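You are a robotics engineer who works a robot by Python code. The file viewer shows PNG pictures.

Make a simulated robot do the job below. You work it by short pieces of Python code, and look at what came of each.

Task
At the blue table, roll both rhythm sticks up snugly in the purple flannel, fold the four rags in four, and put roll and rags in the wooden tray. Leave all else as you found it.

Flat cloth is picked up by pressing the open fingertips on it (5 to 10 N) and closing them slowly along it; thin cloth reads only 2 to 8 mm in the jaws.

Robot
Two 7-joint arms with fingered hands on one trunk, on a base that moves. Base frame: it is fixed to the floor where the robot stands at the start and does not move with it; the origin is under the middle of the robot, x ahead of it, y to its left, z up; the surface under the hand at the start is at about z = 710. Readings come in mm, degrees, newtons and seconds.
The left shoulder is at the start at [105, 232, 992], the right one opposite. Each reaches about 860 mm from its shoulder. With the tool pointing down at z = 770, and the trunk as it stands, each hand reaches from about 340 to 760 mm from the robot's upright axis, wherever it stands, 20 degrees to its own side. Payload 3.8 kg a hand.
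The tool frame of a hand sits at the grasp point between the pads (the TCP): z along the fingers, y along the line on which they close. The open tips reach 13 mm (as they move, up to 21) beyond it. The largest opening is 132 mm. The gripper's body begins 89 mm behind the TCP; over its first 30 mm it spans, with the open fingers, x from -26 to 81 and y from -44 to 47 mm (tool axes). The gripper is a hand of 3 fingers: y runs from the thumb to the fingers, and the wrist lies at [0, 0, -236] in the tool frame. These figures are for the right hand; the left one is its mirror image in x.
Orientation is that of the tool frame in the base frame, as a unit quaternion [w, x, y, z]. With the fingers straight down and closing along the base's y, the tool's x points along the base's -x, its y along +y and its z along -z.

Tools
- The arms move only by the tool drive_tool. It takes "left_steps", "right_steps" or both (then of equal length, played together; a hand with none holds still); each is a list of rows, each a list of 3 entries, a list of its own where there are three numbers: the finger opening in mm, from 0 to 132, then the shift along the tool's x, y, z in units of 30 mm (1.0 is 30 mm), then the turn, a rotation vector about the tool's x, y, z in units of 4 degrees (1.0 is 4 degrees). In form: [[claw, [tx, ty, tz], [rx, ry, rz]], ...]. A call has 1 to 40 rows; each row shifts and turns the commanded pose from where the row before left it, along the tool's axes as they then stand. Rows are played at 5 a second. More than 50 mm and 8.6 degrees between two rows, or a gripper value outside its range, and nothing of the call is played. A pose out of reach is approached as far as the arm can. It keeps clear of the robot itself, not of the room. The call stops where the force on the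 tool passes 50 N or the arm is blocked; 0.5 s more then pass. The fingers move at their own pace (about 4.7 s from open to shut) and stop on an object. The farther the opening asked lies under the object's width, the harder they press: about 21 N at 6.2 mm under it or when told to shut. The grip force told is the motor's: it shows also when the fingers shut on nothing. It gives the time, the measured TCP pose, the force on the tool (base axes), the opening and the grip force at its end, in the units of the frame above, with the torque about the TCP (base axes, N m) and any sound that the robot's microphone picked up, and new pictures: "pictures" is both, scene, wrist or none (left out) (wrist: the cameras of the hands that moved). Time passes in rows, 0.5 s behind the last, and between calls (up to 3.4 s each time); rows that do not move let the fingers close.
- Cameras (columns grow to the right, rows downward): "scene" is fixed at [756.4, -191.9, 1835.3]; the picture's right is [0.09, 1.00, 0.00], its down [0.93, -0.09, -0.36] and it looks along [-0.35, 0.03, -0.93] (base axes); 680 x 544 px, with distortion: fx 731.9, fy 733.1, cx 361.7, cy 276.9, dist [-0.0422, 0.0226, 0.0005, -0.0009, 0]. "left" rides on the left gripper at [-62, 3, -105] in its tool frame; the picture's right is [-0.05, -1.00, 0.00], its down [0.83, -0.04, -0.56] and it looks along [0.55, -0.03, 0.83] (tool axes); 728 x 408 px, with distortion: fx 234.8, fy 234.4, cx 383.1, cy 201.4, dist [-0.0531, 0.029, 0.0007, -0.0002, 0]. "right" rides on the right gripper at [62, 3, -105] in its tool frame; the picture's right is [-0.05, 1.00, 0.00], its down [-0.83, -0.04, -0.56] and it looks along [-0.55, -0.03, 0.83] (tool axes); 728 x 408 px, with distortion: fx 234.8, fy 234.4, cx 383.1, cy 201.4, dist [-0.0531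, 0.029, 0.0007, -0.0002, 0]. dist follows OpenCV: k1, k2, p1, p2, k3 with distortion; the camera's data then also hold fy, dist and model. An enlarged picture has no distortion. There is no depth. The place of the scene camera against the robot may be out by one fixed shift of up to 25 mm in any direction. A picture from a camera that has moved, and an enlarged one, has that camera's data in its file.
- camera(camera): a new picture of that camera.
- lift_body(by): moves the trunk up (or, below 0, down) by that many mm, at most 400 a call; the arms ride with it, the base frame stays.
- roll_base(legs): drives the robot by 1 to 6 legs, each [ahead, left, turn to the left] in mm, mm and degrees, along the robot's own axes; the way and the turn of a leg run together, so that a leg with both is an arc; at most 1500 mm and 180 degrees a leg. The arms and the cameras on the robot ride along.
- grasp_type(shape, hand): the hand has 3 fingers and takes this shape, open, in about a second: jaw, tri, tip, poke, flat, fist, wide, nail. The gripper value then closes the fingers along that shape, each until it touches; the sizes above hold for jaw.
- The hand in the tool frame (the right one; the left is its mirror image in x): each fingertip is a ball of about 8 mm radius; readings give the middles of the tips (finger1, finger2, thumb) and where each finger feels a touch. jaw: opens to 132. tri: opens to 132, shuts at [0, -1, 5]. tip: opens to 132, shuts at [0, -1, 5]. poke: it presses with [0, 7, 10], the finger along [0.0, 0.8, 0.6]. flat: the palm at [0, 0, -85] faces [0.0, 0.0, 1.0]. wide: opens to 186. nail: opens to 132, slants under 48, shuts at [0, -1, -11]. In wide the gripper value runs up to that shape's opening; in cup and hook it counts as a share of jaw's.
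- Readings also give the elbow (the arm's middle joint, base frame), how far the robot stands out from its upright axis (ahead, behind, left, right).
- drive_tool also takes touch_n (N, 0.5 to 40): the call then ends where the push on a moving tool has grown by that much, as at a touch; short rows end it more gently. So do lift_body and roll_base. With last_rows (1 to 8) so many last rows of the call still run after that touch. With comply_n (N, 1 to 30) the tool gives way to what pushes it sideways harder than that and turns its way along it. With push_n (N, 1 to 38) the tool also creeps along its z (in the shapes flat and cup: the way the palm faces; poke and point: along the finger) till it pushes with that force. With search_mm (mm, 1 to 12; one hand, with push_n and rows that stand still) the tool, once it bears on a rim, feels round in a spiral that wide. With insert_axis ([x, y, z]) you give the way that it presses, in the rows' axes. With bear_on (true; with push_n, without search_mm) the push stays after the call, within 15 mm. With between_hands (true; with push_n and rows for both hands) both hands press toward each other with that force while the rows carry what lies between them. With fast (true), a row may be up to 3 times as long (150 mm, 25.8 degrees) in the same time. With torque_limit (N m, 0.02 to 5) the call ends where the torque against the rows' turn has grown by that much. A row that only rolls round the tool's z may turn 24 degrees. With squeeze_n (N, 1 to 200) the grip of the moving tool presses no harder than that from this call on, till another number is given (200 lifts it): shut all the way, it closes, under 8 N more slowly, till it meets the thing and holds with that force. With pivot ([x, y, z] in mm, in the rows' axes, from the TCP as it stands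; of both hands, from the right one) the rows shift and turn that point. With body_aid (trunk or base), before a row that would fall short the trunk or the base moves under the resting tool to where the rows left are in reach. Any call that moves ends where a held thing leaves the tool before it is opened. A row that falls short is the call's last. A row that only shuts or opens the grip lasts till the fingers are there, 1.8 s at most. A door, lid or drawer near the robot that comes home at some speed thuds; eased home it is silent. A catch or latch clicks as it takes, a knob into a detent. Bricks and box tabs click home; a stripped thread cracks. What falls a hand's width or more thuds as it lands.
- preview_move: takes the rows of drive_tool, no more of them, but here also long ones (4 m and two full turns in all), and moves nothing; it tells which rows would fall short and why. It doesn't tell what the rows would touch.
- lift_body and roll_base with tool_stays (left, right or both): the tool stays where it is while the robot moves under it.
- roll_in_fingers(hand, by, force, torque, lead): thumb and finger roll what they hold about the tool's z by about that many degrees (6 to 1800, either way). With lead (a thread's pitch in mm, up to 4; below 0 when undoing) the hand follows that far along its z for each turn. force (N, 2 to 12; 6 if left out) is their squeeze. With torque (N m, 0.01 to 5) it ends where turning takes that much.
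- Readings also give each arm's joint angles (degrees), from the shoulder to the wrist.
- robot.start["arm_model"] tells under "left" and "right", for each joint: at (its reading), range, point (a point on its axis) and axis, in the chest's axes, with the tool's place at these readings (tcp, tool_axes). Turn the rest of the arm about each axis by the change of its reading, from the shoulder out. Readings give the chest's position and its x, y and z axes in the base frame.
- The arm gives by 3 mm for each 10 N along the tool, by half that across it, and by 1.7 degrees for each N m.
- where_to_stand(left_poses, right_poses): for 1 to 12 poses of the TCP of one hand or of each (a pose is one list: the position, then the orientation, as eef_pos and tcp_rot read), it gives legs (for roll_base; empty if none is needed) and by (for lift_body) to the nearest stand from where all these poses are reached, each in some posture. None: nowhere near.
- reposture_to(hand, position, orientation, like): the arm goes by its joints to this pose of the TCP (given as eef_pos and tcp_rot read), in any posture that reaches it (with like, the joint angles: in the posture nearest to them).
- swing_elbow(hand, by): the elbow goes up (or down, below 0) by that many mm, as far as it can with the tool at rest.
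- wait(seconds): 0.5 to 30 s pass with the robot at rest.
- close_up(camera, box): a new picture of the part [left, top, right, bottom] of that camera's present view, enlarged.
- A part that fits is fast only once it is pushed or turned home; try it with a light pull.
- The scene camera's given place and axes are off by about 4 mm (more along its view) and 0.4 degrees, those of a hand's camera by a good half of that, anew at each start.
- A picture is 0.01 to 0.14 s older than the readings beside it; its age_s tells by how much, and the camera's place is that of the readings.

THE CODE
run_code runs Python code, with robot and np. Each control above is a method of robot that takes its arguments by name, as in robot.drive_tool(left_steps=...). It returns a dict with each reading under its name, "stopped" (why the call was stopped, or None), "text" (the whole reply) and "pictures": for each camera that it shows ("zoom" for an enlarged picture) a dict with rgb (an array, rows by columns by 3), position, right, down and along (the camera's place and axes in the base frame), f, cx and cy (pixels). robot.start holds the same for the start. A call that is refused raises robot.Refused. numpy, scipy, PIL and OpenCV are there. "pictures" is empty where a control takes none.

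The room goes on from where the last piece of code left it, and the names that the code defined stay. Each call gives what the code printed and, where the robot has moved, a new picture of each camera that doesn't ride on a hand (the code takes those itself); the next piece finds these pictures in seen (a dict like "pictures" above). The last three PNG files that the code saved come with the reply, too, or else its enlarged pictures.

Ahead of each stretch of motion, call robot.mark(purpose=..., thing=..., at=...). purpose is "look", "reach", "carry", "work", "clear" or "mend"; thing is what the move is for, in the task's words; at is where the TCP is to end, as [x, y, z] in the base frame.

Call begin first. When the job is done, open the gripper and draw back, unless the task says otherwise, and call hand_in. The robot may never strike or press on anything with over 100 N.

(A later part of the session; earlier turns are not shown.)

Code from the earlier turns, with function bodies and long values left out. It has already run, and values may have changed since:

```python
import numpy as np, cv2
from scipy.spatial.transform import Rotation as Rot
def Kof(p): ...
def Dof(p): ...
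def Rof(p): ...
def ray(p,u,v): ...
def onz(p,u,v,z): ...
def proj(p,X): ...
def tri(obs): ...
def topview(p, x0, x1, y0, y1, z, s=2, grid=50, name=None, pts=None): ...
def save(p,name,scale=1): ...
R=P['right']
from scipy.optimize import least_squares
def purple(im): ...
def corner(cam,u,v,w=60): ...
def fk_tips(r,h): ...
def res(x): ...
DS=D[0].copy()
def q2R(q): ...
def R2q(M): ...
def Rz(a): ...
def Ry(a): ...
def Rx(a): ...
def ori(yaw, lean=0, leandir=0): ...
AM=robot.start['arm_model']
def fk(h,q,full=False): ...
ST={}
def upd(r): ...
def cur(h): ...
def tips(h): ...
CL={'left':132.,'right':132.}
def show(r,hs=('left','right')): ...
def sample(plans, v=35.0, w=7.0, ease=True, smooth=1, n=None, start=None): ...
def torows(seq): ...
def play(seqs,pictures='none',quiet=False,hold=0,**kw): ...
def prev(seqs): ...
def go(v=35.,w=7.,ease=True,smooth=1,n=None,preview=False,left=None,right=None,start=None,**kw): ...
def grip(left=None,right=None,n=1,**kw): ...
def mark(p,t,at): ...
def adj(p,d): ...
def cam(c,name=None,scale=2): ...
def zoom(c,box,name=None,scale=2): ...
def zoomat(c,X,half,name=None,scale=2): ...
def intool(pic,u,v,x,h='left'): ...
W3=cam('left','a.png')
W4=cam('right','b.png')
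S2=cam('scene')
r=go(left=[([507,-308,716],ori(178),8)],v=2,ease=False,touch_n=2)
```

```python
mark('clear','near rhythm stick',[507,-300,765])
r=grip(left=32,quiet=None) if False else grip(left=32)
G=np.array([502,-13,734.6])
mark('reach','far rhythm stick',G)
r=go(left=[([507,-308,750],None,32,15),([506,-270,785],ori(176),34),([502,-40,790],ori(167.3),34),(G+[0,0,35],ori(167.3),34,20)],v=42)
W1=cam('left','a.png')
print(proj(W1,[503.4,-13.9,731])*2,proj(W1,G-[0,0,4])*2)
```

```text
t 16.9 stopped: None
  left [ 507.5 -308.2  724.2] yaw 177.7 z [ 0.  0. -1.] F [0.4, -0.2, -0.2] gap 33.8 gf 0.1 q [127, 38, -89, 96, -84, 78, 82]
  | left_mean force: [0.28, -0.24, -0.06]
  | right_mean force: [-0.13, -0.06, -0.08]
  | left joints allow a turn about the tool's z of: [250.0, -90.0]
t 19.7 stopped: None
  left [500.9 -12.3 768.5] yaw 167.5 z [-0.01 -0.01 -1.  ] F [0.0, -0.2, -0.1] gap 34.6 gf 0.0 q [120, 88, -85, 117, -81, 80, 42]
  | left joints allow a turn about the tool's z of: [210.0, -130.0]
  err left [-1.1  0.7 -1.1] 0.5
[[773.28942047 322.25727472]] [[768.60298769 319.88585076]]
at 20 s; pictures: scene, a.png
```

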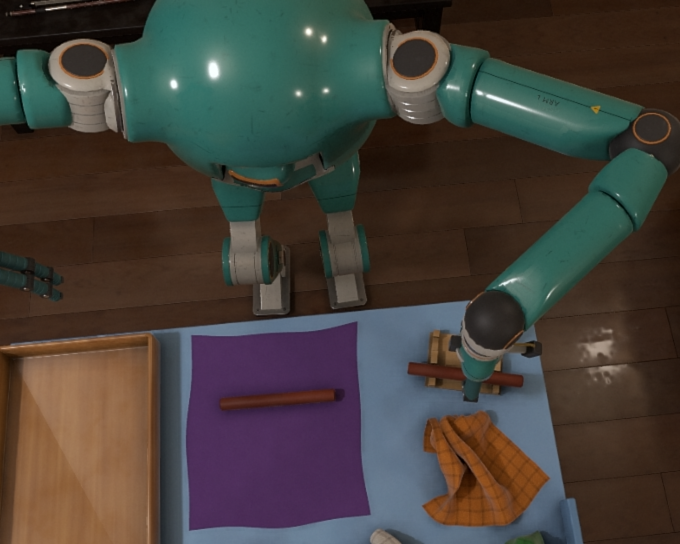

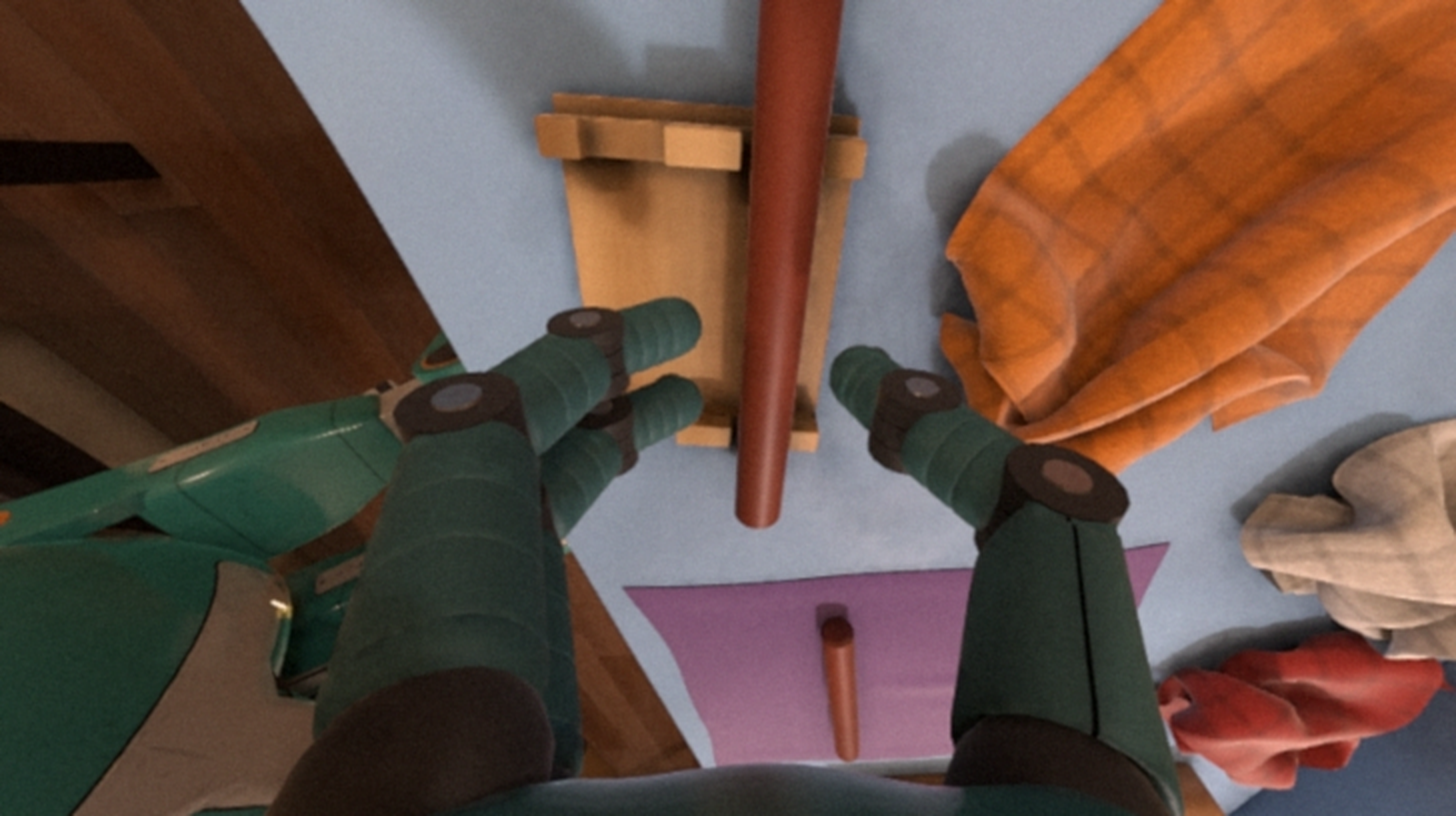

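```python
G=np.array([503,-13.5,734.6])
r=go(left=[(G,ori(167.3),30)],v=16)
r=grip(left=8,squeeze_n=12)
print(ST['left_fingertips'])
if 13<ST['left_finger_gap']<21:
    mark('carry','far rhythm stick',[466,-306.6,724.5])
    r=go(left=[(G+[0,0,18],None,8,12),([498,-50,780],ori(169),8),([468,-280,775],ori(177),8),([466,-306.6,750],ori(178),8,25),([466,-306.6,731],ori(178),8,12)],v=40)
    W1=cam('left','a.png')
    Zs=zoom('scene',[180,300,380,460],'b.png')
```

```text
t 20.8 stopped: None
  left [502.8 -13.3 734.5] yaw 167.5 z [ 0.  0. -1.] F [0.2, -0.2, -0.1] gap 29.8 gf 0.1 q [118, 86, -89, 117, -85, 76, 44]
  | left joints allow a turn about the tool's z of: [210.0, -130.0]
t 22.1 stopped: None
  left [502.9 -13.2 734.6] yaw 167.5 z [ 0.  0. -1.] F [0.1, -0.3, -0.1] gap 18.2 gf 11.8 q [118, 86, -89, 117, -85, 76, 44]
  | left_mean force: [0.09, -0.26, 0.11]
  | left_touch: [[-11.3, 10.7, 5.4], [11.8, 9.6, 4.7], [-1.0, -8.4, 3.0]]
  | right_mean force: [-0.1, -0.27, -0.1]
  | left joints allow a turn about the tool's z of: [210.0, -130.0]
[[-11.9, 16.2, 4.0], [12.3, 16.2, 5.9], [-0.3, -15.1, 3.1]]
t 25.1 stopped: None
  left [ 464.9 -306.6  731.3] yaw 177.6 z [-0.  0. -1.] F [0.2, -0.3, -0.5] gap 17.4 gf 11.7 q [127, 39, -88, 105, -85, 78, 90]
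  | left_touch: [[-11.5, 10.1, 4.6], [12.1, 10.7, 4.8], [-0.4, -9.3, 2.1]]
  | left joints allow a turn about the tool's z of: [260.0, -80.0]
at 25 s; pictures: scene, a.png, b.png
```

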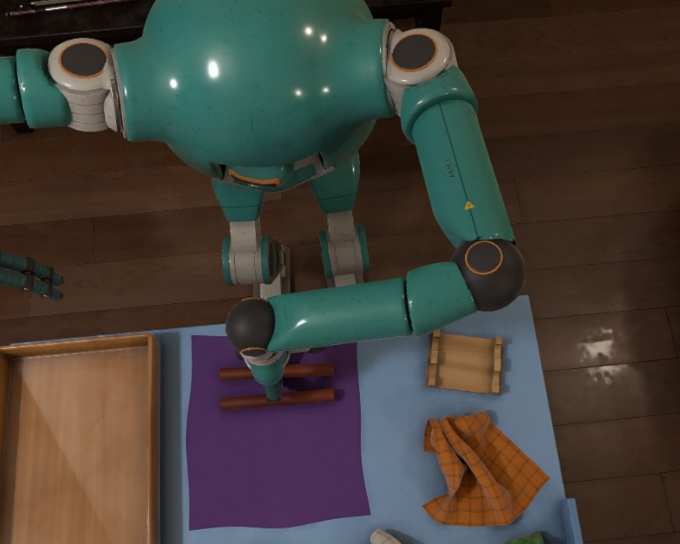

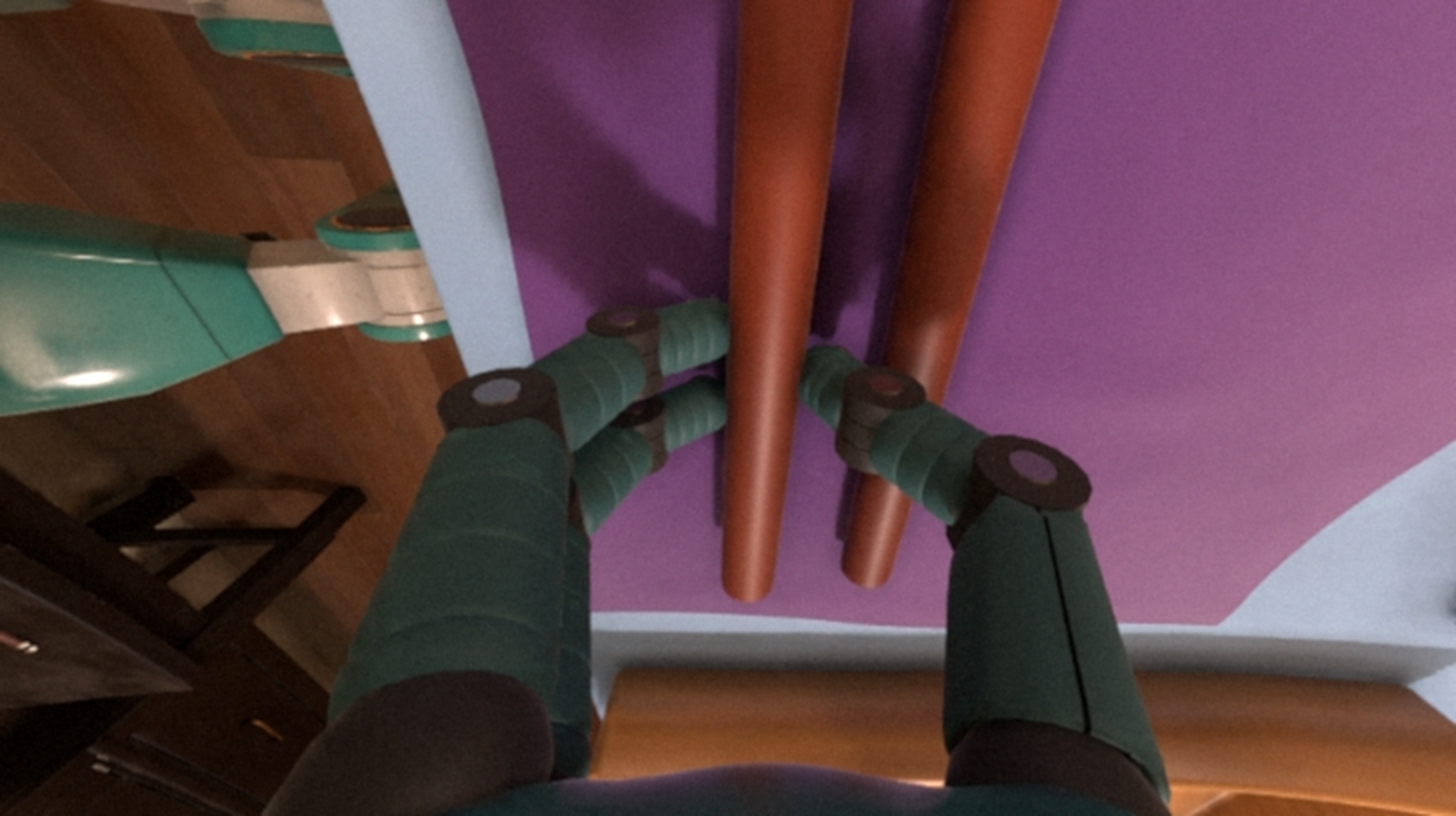

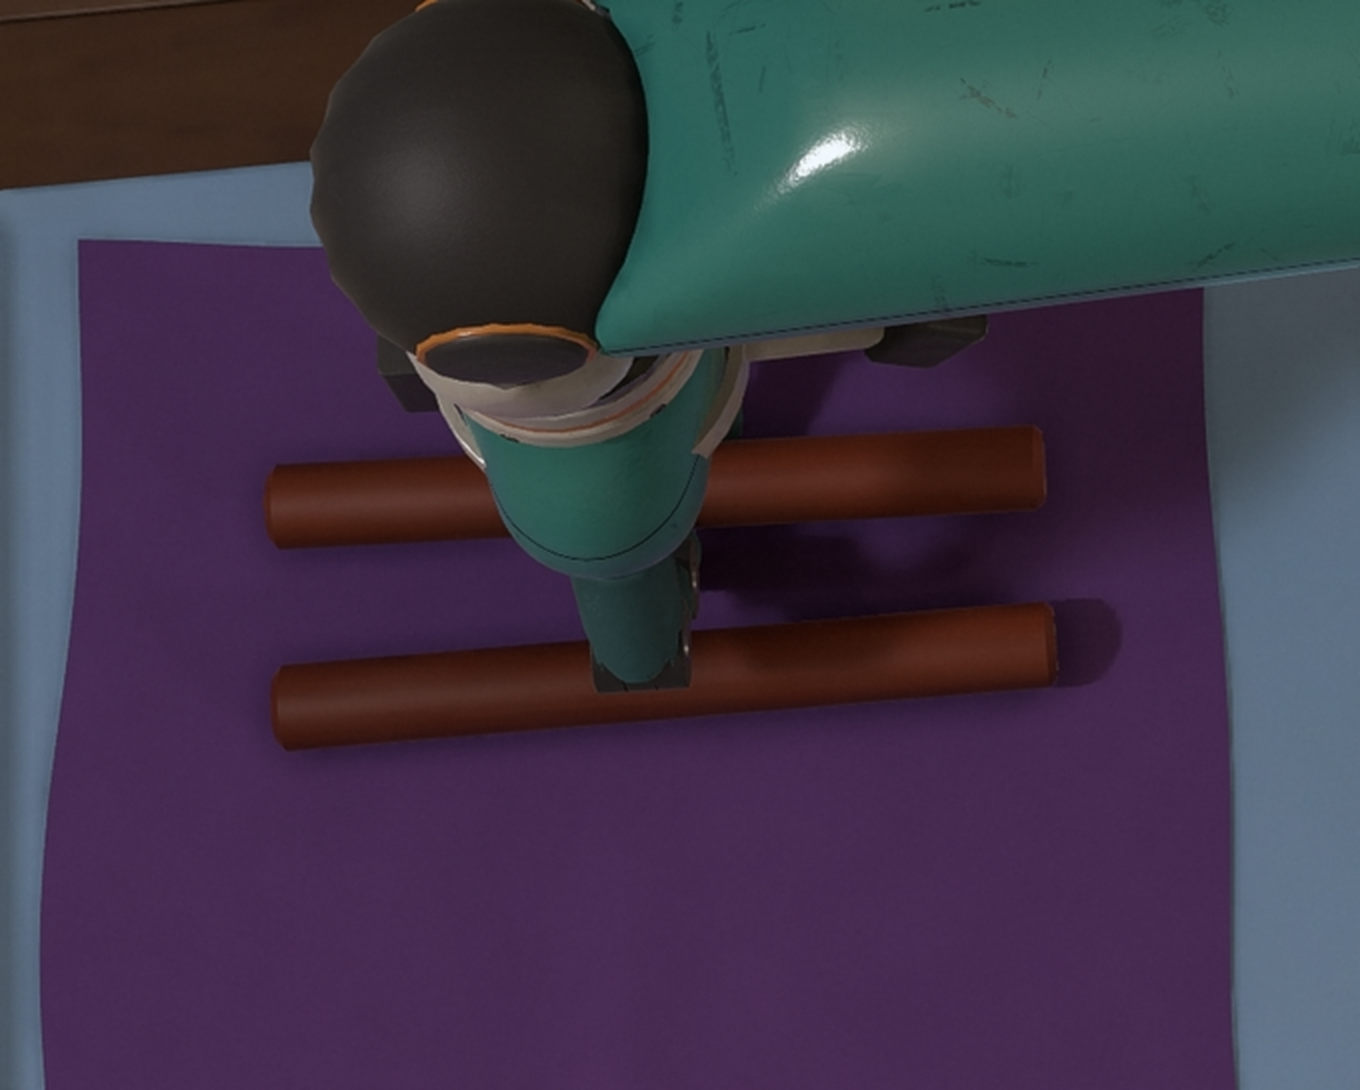

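```python
M0=ori(178.3)
r=go(left=[([466,-307.3,724.5],M0,8)],v=4,ease=False)
r=grip(left=27)
ft=np.array(ST['left_fingertips']); fl=(ft[0]+ft[1])/2; fl[0]=0
F0=np.array([466,-307.3,724.5])+M0@fl+[0,0,1.5]
M1=ori(178.3,30,-1.7); d=np.array([np.cos(np.radians(-1.7)),np.sin(np.radians(-1.7)),0])
wp=[(F0-ori(178.3,a,-1.7)@fl,ori(178.3,a,-1.7),27) for a in (10,20,30)]+[(F0+d*27-M1@fl,M1,27,4)]
mark('work','far rhythm stick',wp[-1][0])
pr=go(left=wp,v=10,preview=True)
if 'every row' in pr['text']:
    r=go(left=wp,v=10,smooth=0)
    print(tips('left'))
    W1=cam('left','a.png')
    Zs=zoom('scene',[180,300,380,460],'b.png')
```

```text
t 26.0 stopped: None
  left [ 466.1 -307.2  724.6] yaw 178.5 z [ 0. -0. -1.] F [0.4, -0.2, -0.7] gap 17.3 gf 12.0 q [127, 39, -89, 105, -86, 77, 92]
  | left_touch: [[-11.6, 10.7, 4.5], [12.4, 11.0, 5.7], [-0.1, -9.4, 3.0]]
  | left joints allow a turn about the tool's z of: [260.0, -80.0]
t 26.9 stopped: None
  left [ 466.2 -307.1  725.1] yaw 178.5 z [ 0.01 -0.   -1.  ] F [0.2, -0.3, -0.2] gap 28.8 gf 0.0 q [127, 39, -89, 105, -86, 77, 92]
  | left_mean force: [0.29, -0.21, -0.49]
  | right_mean force: [0.02, -0.31, -0.09]
  | left joints allow a turn about the tool's z of: [260.0, -80.0]
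preview: every row is in reach
left fingertips at the last pose, as now bent (base frame): [[472.0, -296.0, 721.0], [470.0, -320.0, 720.0], [509.0, -309.0, 744.0]]
t 29.6 stopped: None
  left [ 487.  -307.9  735.8] yaw 178.3 z [ 0.49 -0.02 -0.87] F [-0.1, -0.2, -0.2] gap 28.9 gf 0.0 q [133, 36, -97, 122, -117, 81, 118]
  | left joints allow a turn about the tool's z of: [310.0, -80.0]
[[ 472.09355338 -295.24294909  720.40886907]
 [ 470.2380817  -319.89819829  719.1104424 ]
 [ 508.79746917 -308.46825003  744.19150939]]
at 30 s; pictures: scene, a.png, b.png
```

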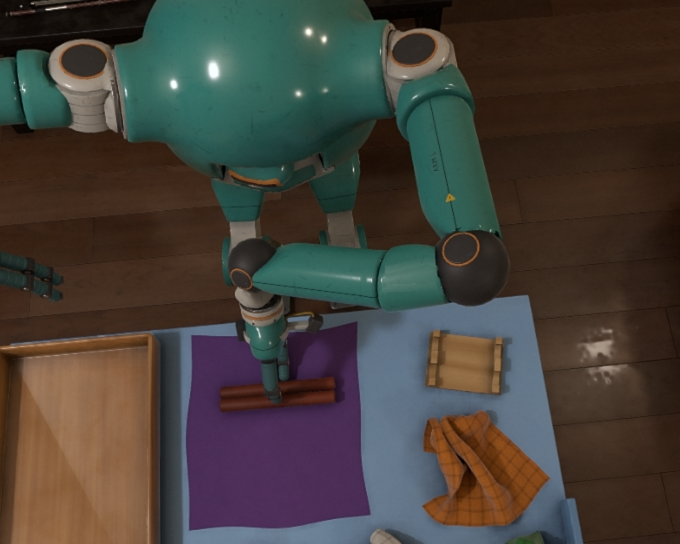

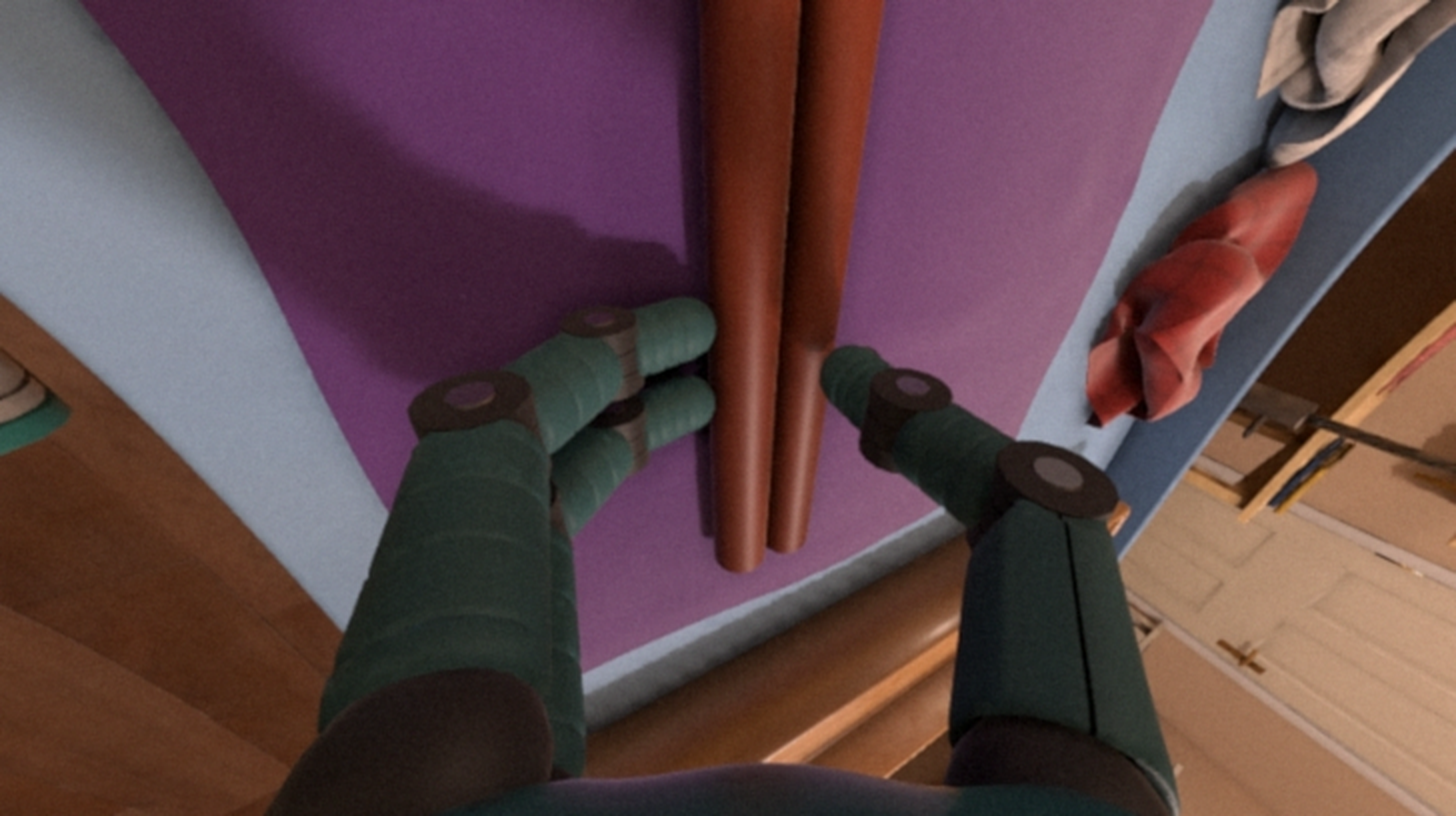

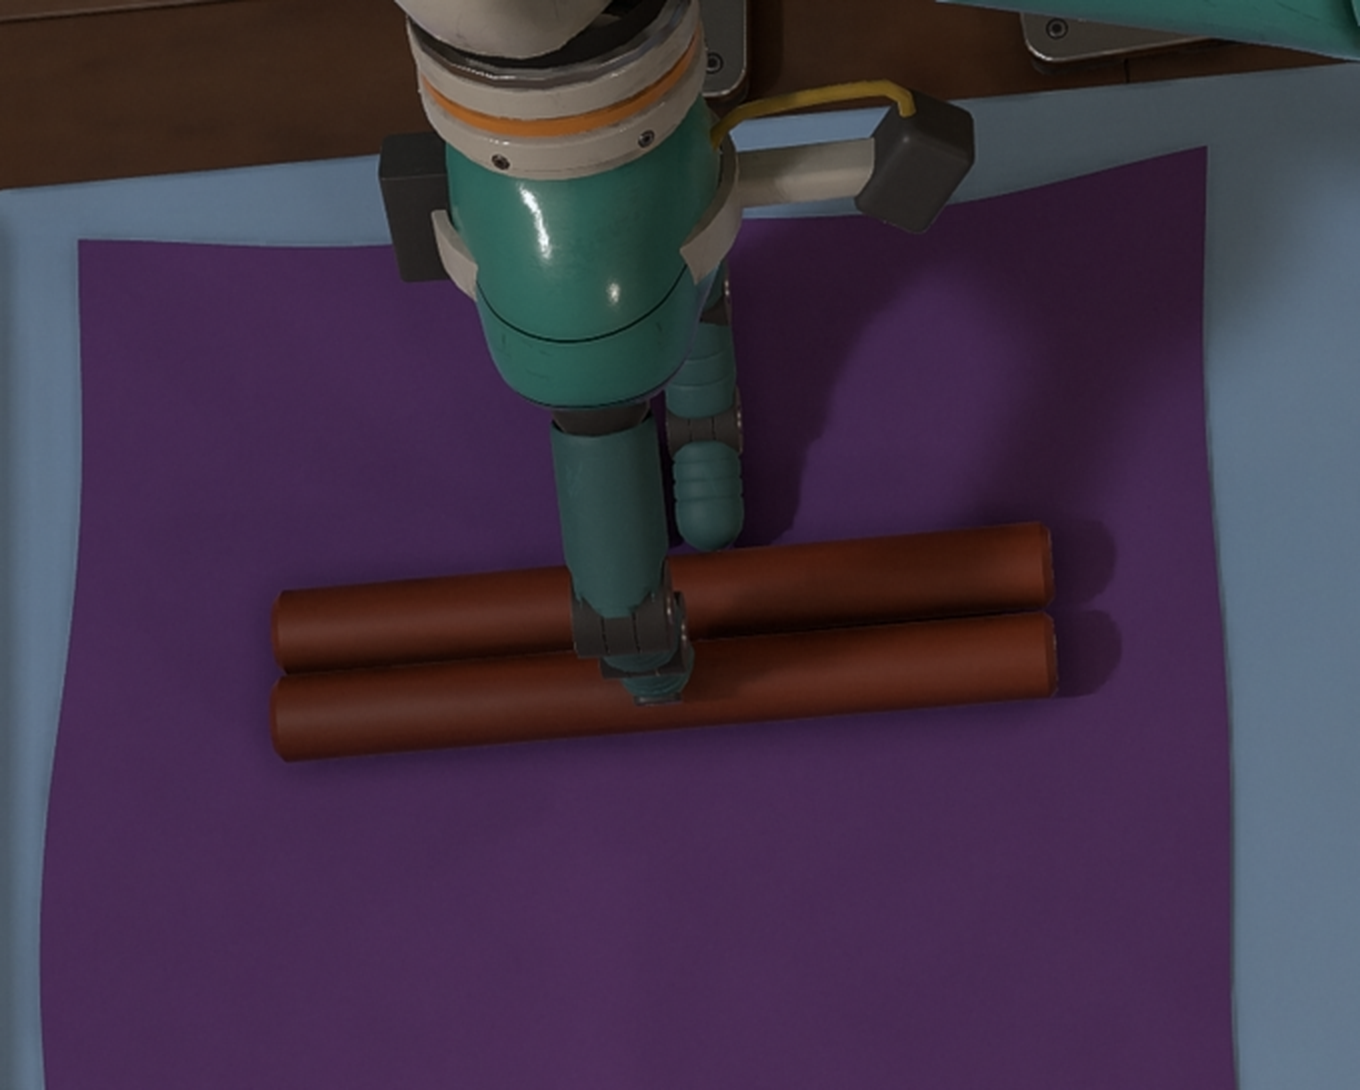

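```python
topview(Zs,370,560,-460,-150,709.5,4,grid=20,name='a.png')
def chest(): return np.array(ST['chest position']),np.array(ST['chest axes']).T
def ik(h,p,M,q0,wq=0.02):
    c0,C=chest(); pl=C.T@(np.array(p)-c0); Ml=C.T@M; rg=np.array(AM[h]['range']); q0=np.clip(np.array(q0,float),rg[:,0]+1e-3,rg[:,1]-1e-3)
    def f(q):
        a,b=fk(h,q); return np.r_[a-pl,np.degrees(Rot.from_matrix(b@Ml.T).as_rotvec())*3,(q-q0)*wq]
    s=least_squares(f,q0,bounds=(rg[:,0],rg[:,1])); return s.x.round(0),round(float(np.linalg.norm(s.fun[:6])),1),(fk(h,s.x,True)[2][3]@C.T+c0).round()
for q0 in ([127,39,89,105,86,77,-92],[127,39,-89,105,-86,77,92],[127,39,89,105,-86,-77,92],[127,39,-89,105,86,-77,-92],ST['right_joint angles']):
    print(q0,ik('right',[424,-376,760],ori(178),q0))
go(right=[([424,-376,800],ori(178),34),([424,-376,722],ori(178),34),([540,-376,730],ori(178,30,180),34),([700,-376,750],ori(178),34)],v=45,w=8,preview=True)
```

```text
[127, 39, 89, 105, 86, 77, -92] (array([169., -23., 147., 120.,  79.,  81., -50.]), 55.6, array([ 285., -253., 1109.]))
[127, 39, -89, 105, -86, 77, 92] (array([128.,  62., -88., 128., -84.,  78.,  95.]), 0.0, array([ 407., -669., 1055.]))
[127, 39, 89, 105, -86, -77, 92] (array([ 169.,  -23.,  147.,  120., -101.,  -81.,  130.]), 55.7, array([ 285., -253., 1109.]))
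[127, 39, -89, 105, 86, -77, -92] (array([127.,  62., -87., 128.,  96., -79., -85.]), 0.0, array([ 408., -669., 1052.]))
[-51.6, 106.0, 115.5, 118.2, 117.3, -107.4, -44.8] (array([-51., 147.,  90., 124.,  97., -72., -95.]), 22.3, array([ 352., -699., 1058.]))
preview: right hand would fall short: row 11, 12, 13, 14, 15, 16, 17, 18 (row 11: joint 2 at its end (1 is at the shoulder); short by 8.0 mm and 2.0 degrees; another posture of the arm reaches the last pose; with body_aid the robot looks for a place from which the rows are in reach)
right fingertips at the last pose, as now bent (base frame): [[626.0, -385.0, 746.0], [627.0, -361.0, 746.0], [775.0, -378.0, 747.0]]
at 30 s; pictures: scene, a.png
```

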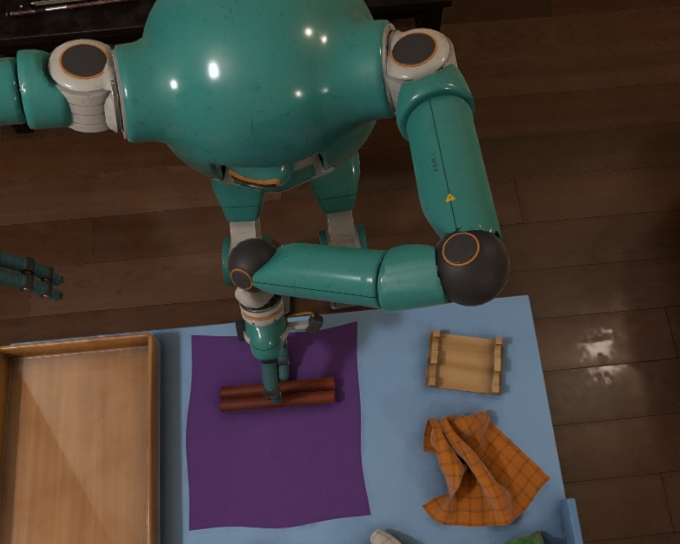

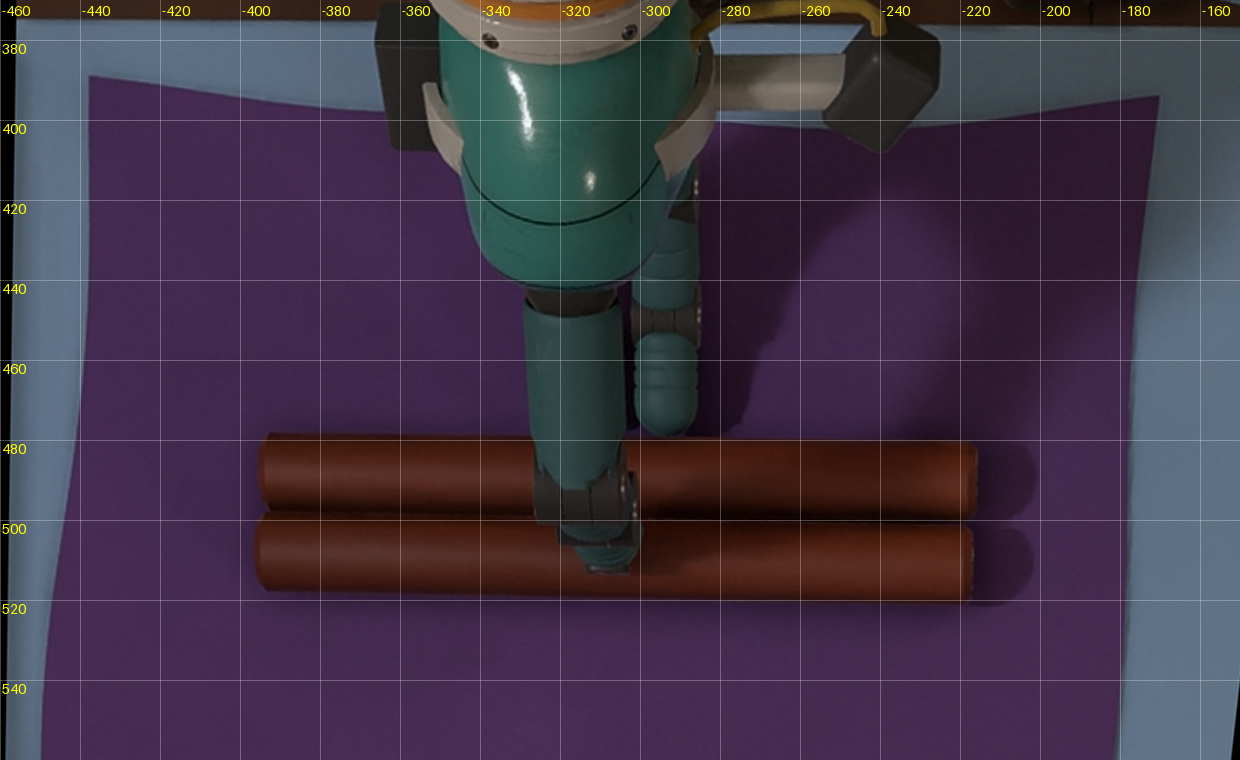

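```python
MF=ori(178.3)
PL=np.array([431,-232,722.]); PR=np.array([426,-376,722.])
mark('reach','purple flannel, near edge',PL)
r=go(left=[([478,-305,748],ori(178.3,26,0),34,12),(PL+[0,0,25],MF,34)],v=25)
mark('reach','purple flannel, near edge',PR)
try:
    r=upd(robot.reposture_to(hand='right',position=[420,-430,850],orientation=R2q(MF),like=[128,66,-84,128,-80,85,90])); show(r)
except robot.Refused as e: print('refused',e)
```

```text
t 31.5 stopped: None
  left [ 431.4 -232.7  747.5] yaw 178.1 z [ 0. -0. -1.] F [0.2, -0.3, -0.2] gap 34.8 gf 0.0 q [130, 54, -90, 122, -84, 76, 94]
  | left joints allow a turn about the tool's z of: [260.0, -80.0]
t 39.3 stopped: None
  left [ 431.3 -232.7  747.2] yaw 178.2 z [ 0.  0. -1.] F [0.3, 0.0, -0.2] gap 34.8 gf 0.0 q [130, 53, -91, 122, -84, 75, 94]
  right [ 420.4 -430.1  849.8] yaw 178.2 z [-0.  0. -1.] F [0.0, 0.0, -0.1] gap 131.9 gf 0.0 q [130, 75, -75, 130, -71, 89, 86]
at 39 s; pictures: scene
```

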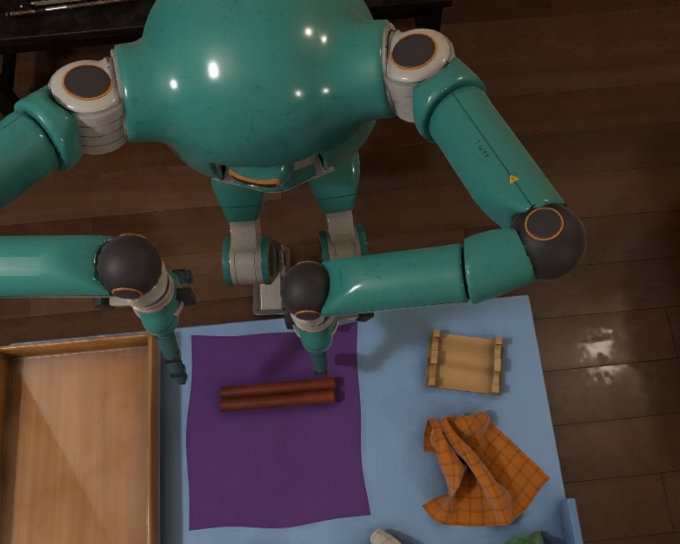

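```python
r=go(right=[(PR+[0,0,25],MF,34)],v=10,hold=1)
WL=cam('left','a.png'); WR=cam('right','b.png')
for W_,h in ((WL,'left'),(WR,'right')):
    t=tips(h).copy(); t[:,2]=709.5; print(h,t.round(1),(proj(W_,t)*2).round())
```

```text
t 42.4 stopped: None
  right [ 425.6 -375.9  746.6] yaw 178.2 z [-0. -0. -1.] F [-0.1, -0.3, -0.1] gap 34.6 gf 0.1 q [122, 61, -83, 128, -87, 81, 95]
  | right joints allow a turn about the tool's z of: [70.0, -260.0]
left [[ 406.8 -220.   709.5]
 [ 405.8 -244.6  709.5]
 [ 456.9 -234.   709.5]] [[685. 280.]
 [688. 350.]
 [841. 324.]]
right [[ 400.2 -386.7  709.5]
 [ 401.5 -363.   709.5]
 [ 451.2 -377.1  709.5]] [[845. 283.]
 [841. 351.]
 [687. 324.]]
at 42 s; pictures: scene, a.png, b.png
```

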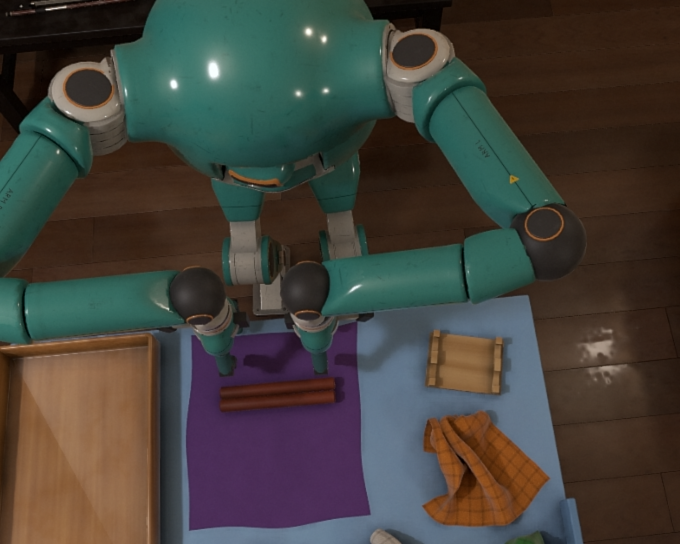

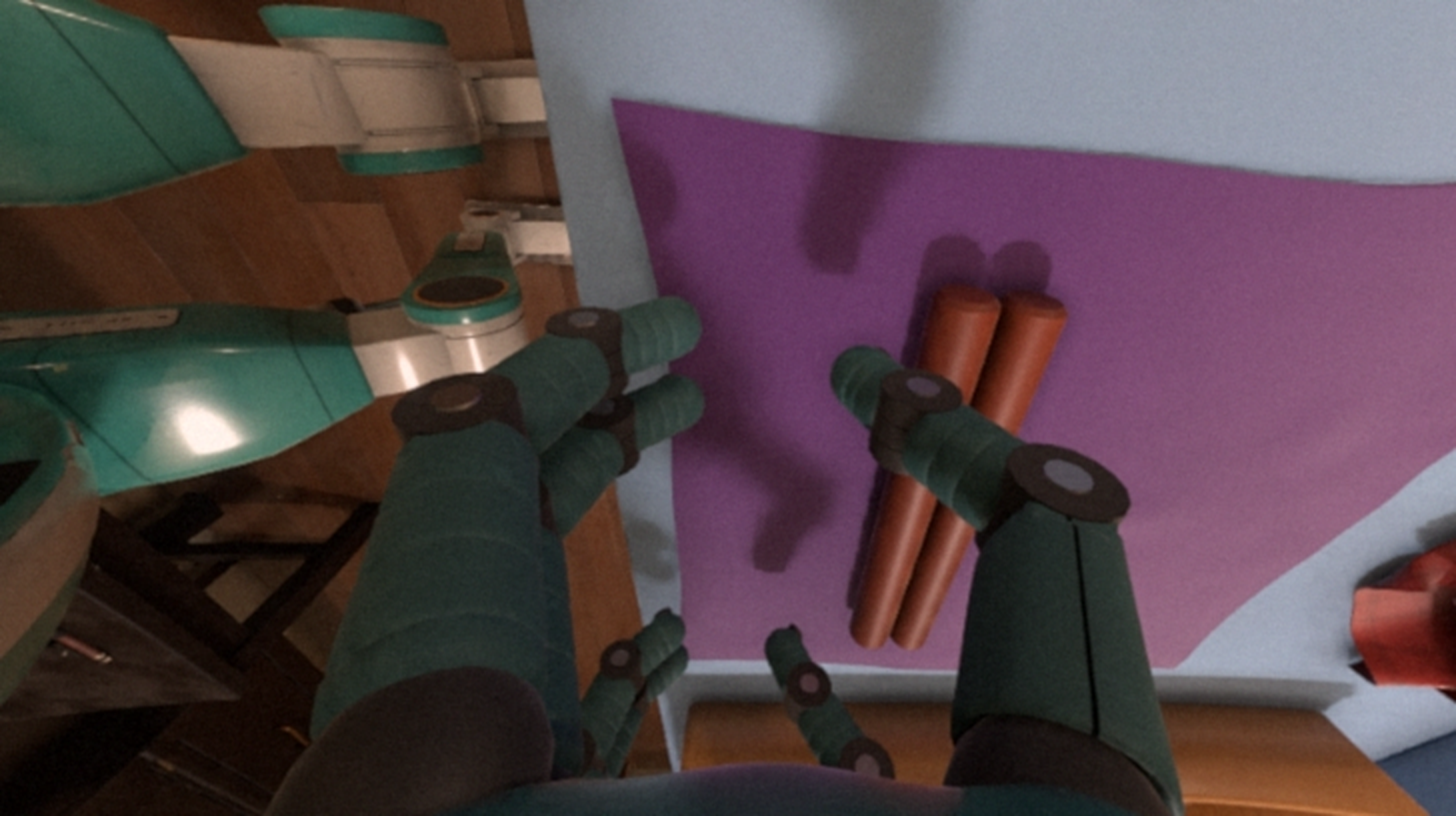

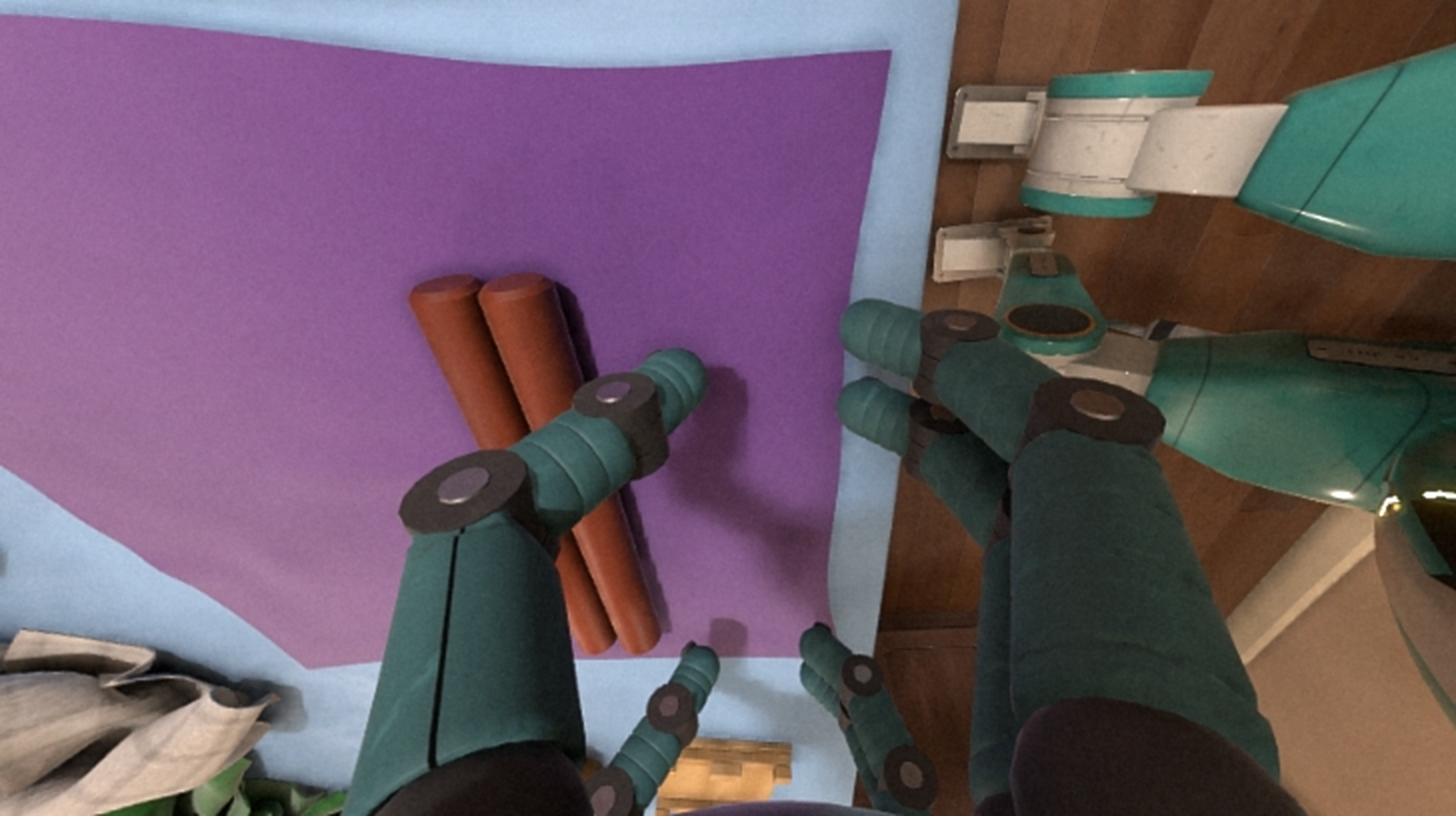

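```python
PL=np.array([427.5,-232,725.]); PR=np.array([428.5,-376,725.])
mark('reach','purple flannel, near edge',PL)
r=go(left=[(PL,MF,34)],right=[(PR,MF,34)],v=12)
mark('work','purple flannel, near edge',PL+[15,0,-3])
rows=[[34,[0,0,0],[0,0,0]]]*4
r=upd(robot.drive_tool(left_steps=rows,right_steps=rows,push_n=6)); show(r)
rows=[[c,[0,-2.7/30,0],[0,0,0]] for c in (29,24,19,14,0,0)]+[[0,[0,0,0],[0,0,0]]]*2
r=upd(robot.drive_tool(left_steps=rows,right_steps=rows,push_n=6,squeeze_n=20)); show(r); CL['left']=CL['right']=0
WL=cam('left','a.png'); WR=cam('right','b.png')
```

```text
t 43.4 stopped: None
  left [ 427.6 -231.6  724.7] yaw 178.2 z [ 0. -0. -1.] F [0.0, 0.3, 0.9] gap 34.9 gf 0.0 q [128, 53, -92, 123, -88, 74, 95]
  right [ 428.  -376.   725.4] yaw 178.4 z [-0. -0. -1.] F [-0.2, -0.7, 1.9] gap 34.7 gf 0.0 q [119, 60, -84, 127, -90, 80, 94]
  | left joints allow a turn about the tool's z of: [260.0, -80.0]
  | right joints allow a turn about the tool's z of: [70.0, -260.0]
t 44.7 stopped: None
  left [ 427.2 -231.5  724.4] yaw 178.1 z [-0.  0. -1.] F [0.0, 1.3, 7.4] gap 34.2 gf 0.0 q [128, 52, -92, 122, -88, 74, 95]
  right [ 427.5 -376.1  725.7] yaw 178.3 z [ 0. -0. -1.] F [-1.1, -1.4, 6.1] gap 32.4 gf 0.0 q [119, 61, -84, 127, -91, 80, 95]
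  | left_mean force: [-0.23, 1.08, 5.72]
  | right_mean force: [-0.47, -1.27, 5.46]
  | left joints allow a turn about the tool's z of: [260.0, -70.0]
  | right joints allow a turn about the tool's z of: [70.0, -260.0]
t 46.0 stopped: stopped in row 4 (left hand): the held thing left the tool; the commanded pose is now the measured one
  left [ 434.8 -231.7  722.2] yaw 178.2 z [-0.  0. -1.] F [0.3, -0.2, -0.3] gap 12.4 gf 20.4 q [127, 52, -92, 121, -88, 74, 94]
  right [ 435.7 -376.   722.5] yaw 178.3 z [ 0. -0. -1.] F [-0.1, -0.3, -0.1] gap 9.4 gf 14.4 q [119, 60, -84, 126, -91, 80, 93]
  | left joints allow a turn about the tool's z of: [260.0, -80.0]
  | right joints allow a turn about the tool's z of: [80.0, -260.0]
  | stopped in row 4 (left hand): the held thing left the tool; the commanded pose is now the measured one
at 46 s; pictures: scene, a.png, b.png
```

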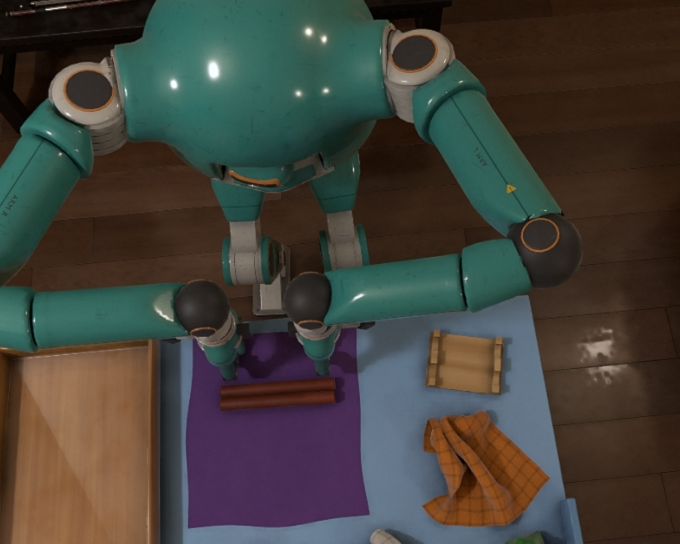

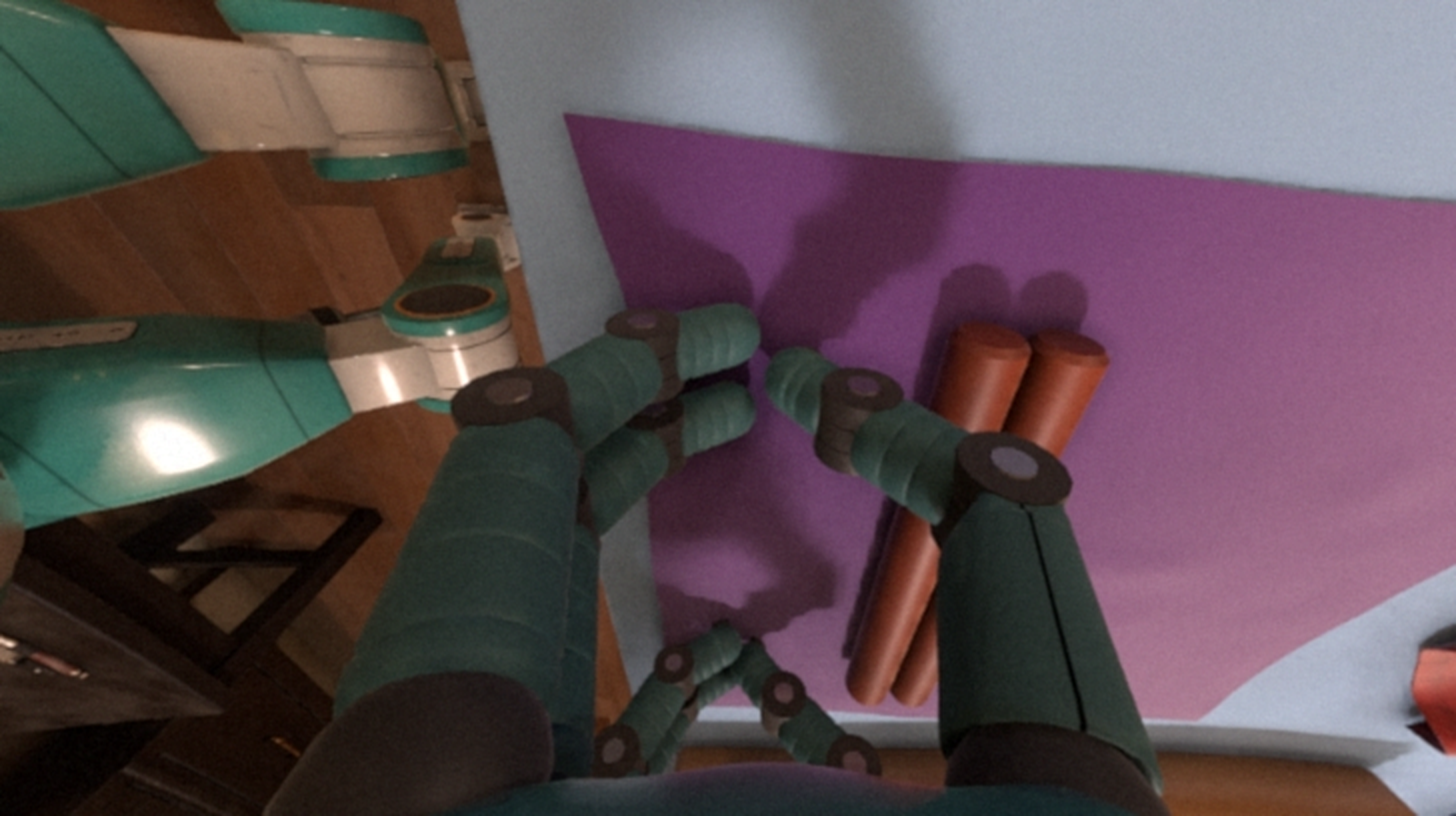

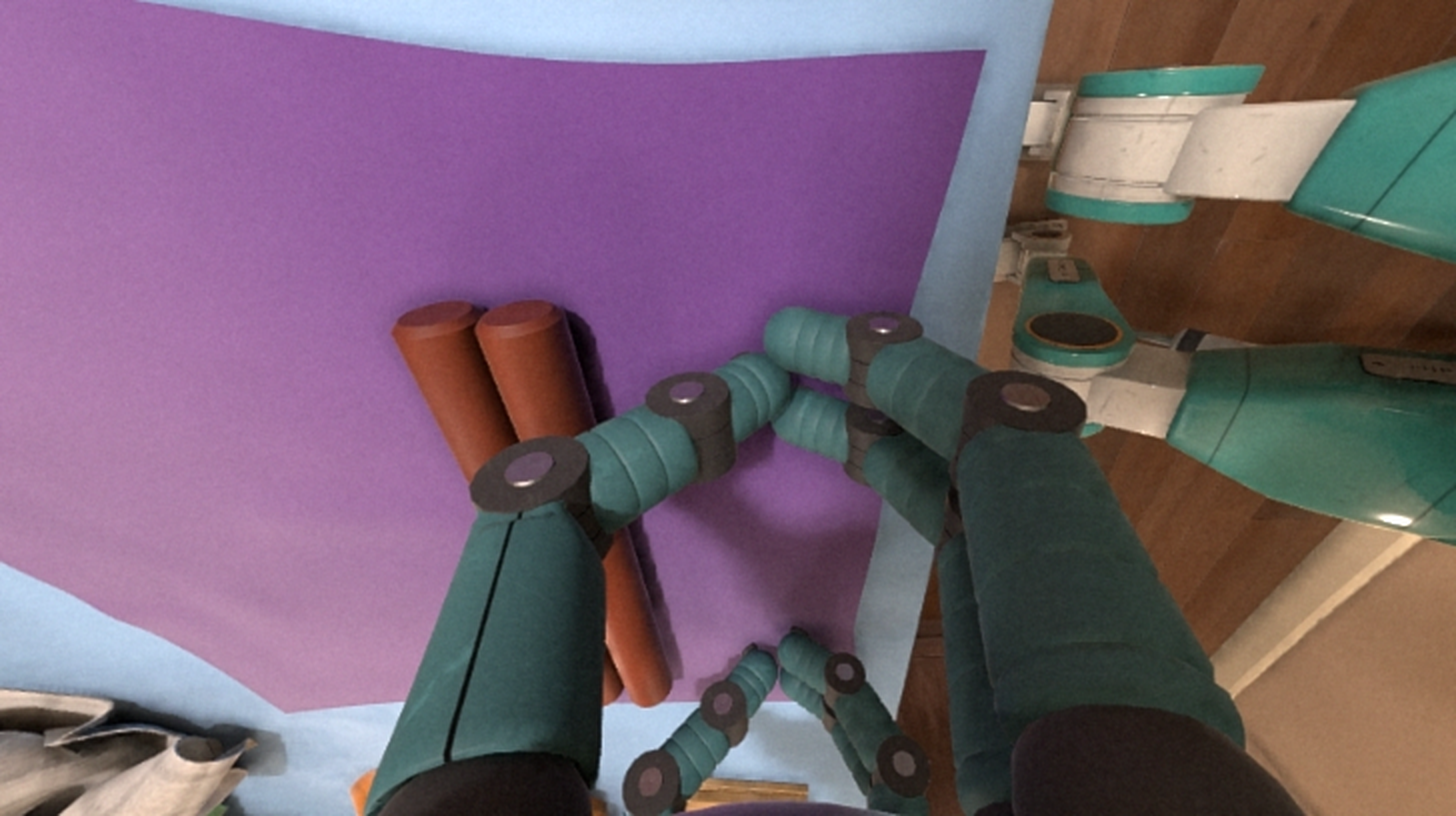

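```python
print(r['text'])
z=zoom('left',[300,130,460,220],'a.png'); z=zoom('right',[300,130,460,220],'b.png')
z=zoomat('left',tips('right').mean(0),45,'c.png')
```

```text
time: 46.0
left_eef_pos: [434.8, -231.7, 722.2]
left_tcp_rot: [-0.001, -0.696, 0.718, 0.001]
left_force: [0.3, -0.2, -0.3]
left_ft_torque: [0.02, 0.06, 0.01]
left_finger_gap: 12.4
left_gripper_force: 20.4
left_shape: jaw
left_fingertips: [[-12.0, 8.4, 1.1], [12.0, 8.1, 2.4], [0.0, -4.6, 0.2]]
left_joint angles: [127.3, 52.5, -92.3, 121.0, -87.5, 74.0, 93.5]
left_elbow: [431.9, 56.0, 1039.0]
right_eef_pos: [435.7, -376.0, 722.5]
right_tcp_rot: [0.0, -0.697, 0.718, -0.001]
right_force: [-0.1, -0.3, -0.1]
right_ft_torque: [0.05, -0.01, 0.0]
right_finger_gap: 9.4
right_gripper_force: 14.4
right_shape: jaw
right_fingertips: [[11.6, 5.9, 1.6], [-12.2, 5.7, 2.3], [-0.4, -4.0, -0.9]]
right_joint angles: [118.7, 60.4, -84.0, 125.5, -90.9, 80.1, 93.3]
right_elbow: [413.9, -669.0, 1011.0]
left joints allow a turn about the tool's z of: [260.0, -80.0]
right joints allow a turn about the tool's z of: [80.0, -260.0]
trunk travel left (down, up): [-280.0, 202.0]
robot x, y, heading: [23.4, -282.5, 0.2]
stands out: [480.0, 290.0, 400.0, 450.0]
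chest position: [82.5, -282.1, 983.1]
chest axes: [[0.8322, 0.0, -0.5545], [0.0, 1.0, 0.0], [0.5545, 0.0, 0.8322]]
stopped in row 4 (left hand): the held thing left the tool; the commanded pose is now the measured one
at 46 s; pictures: a.png, b.png, c.png
```

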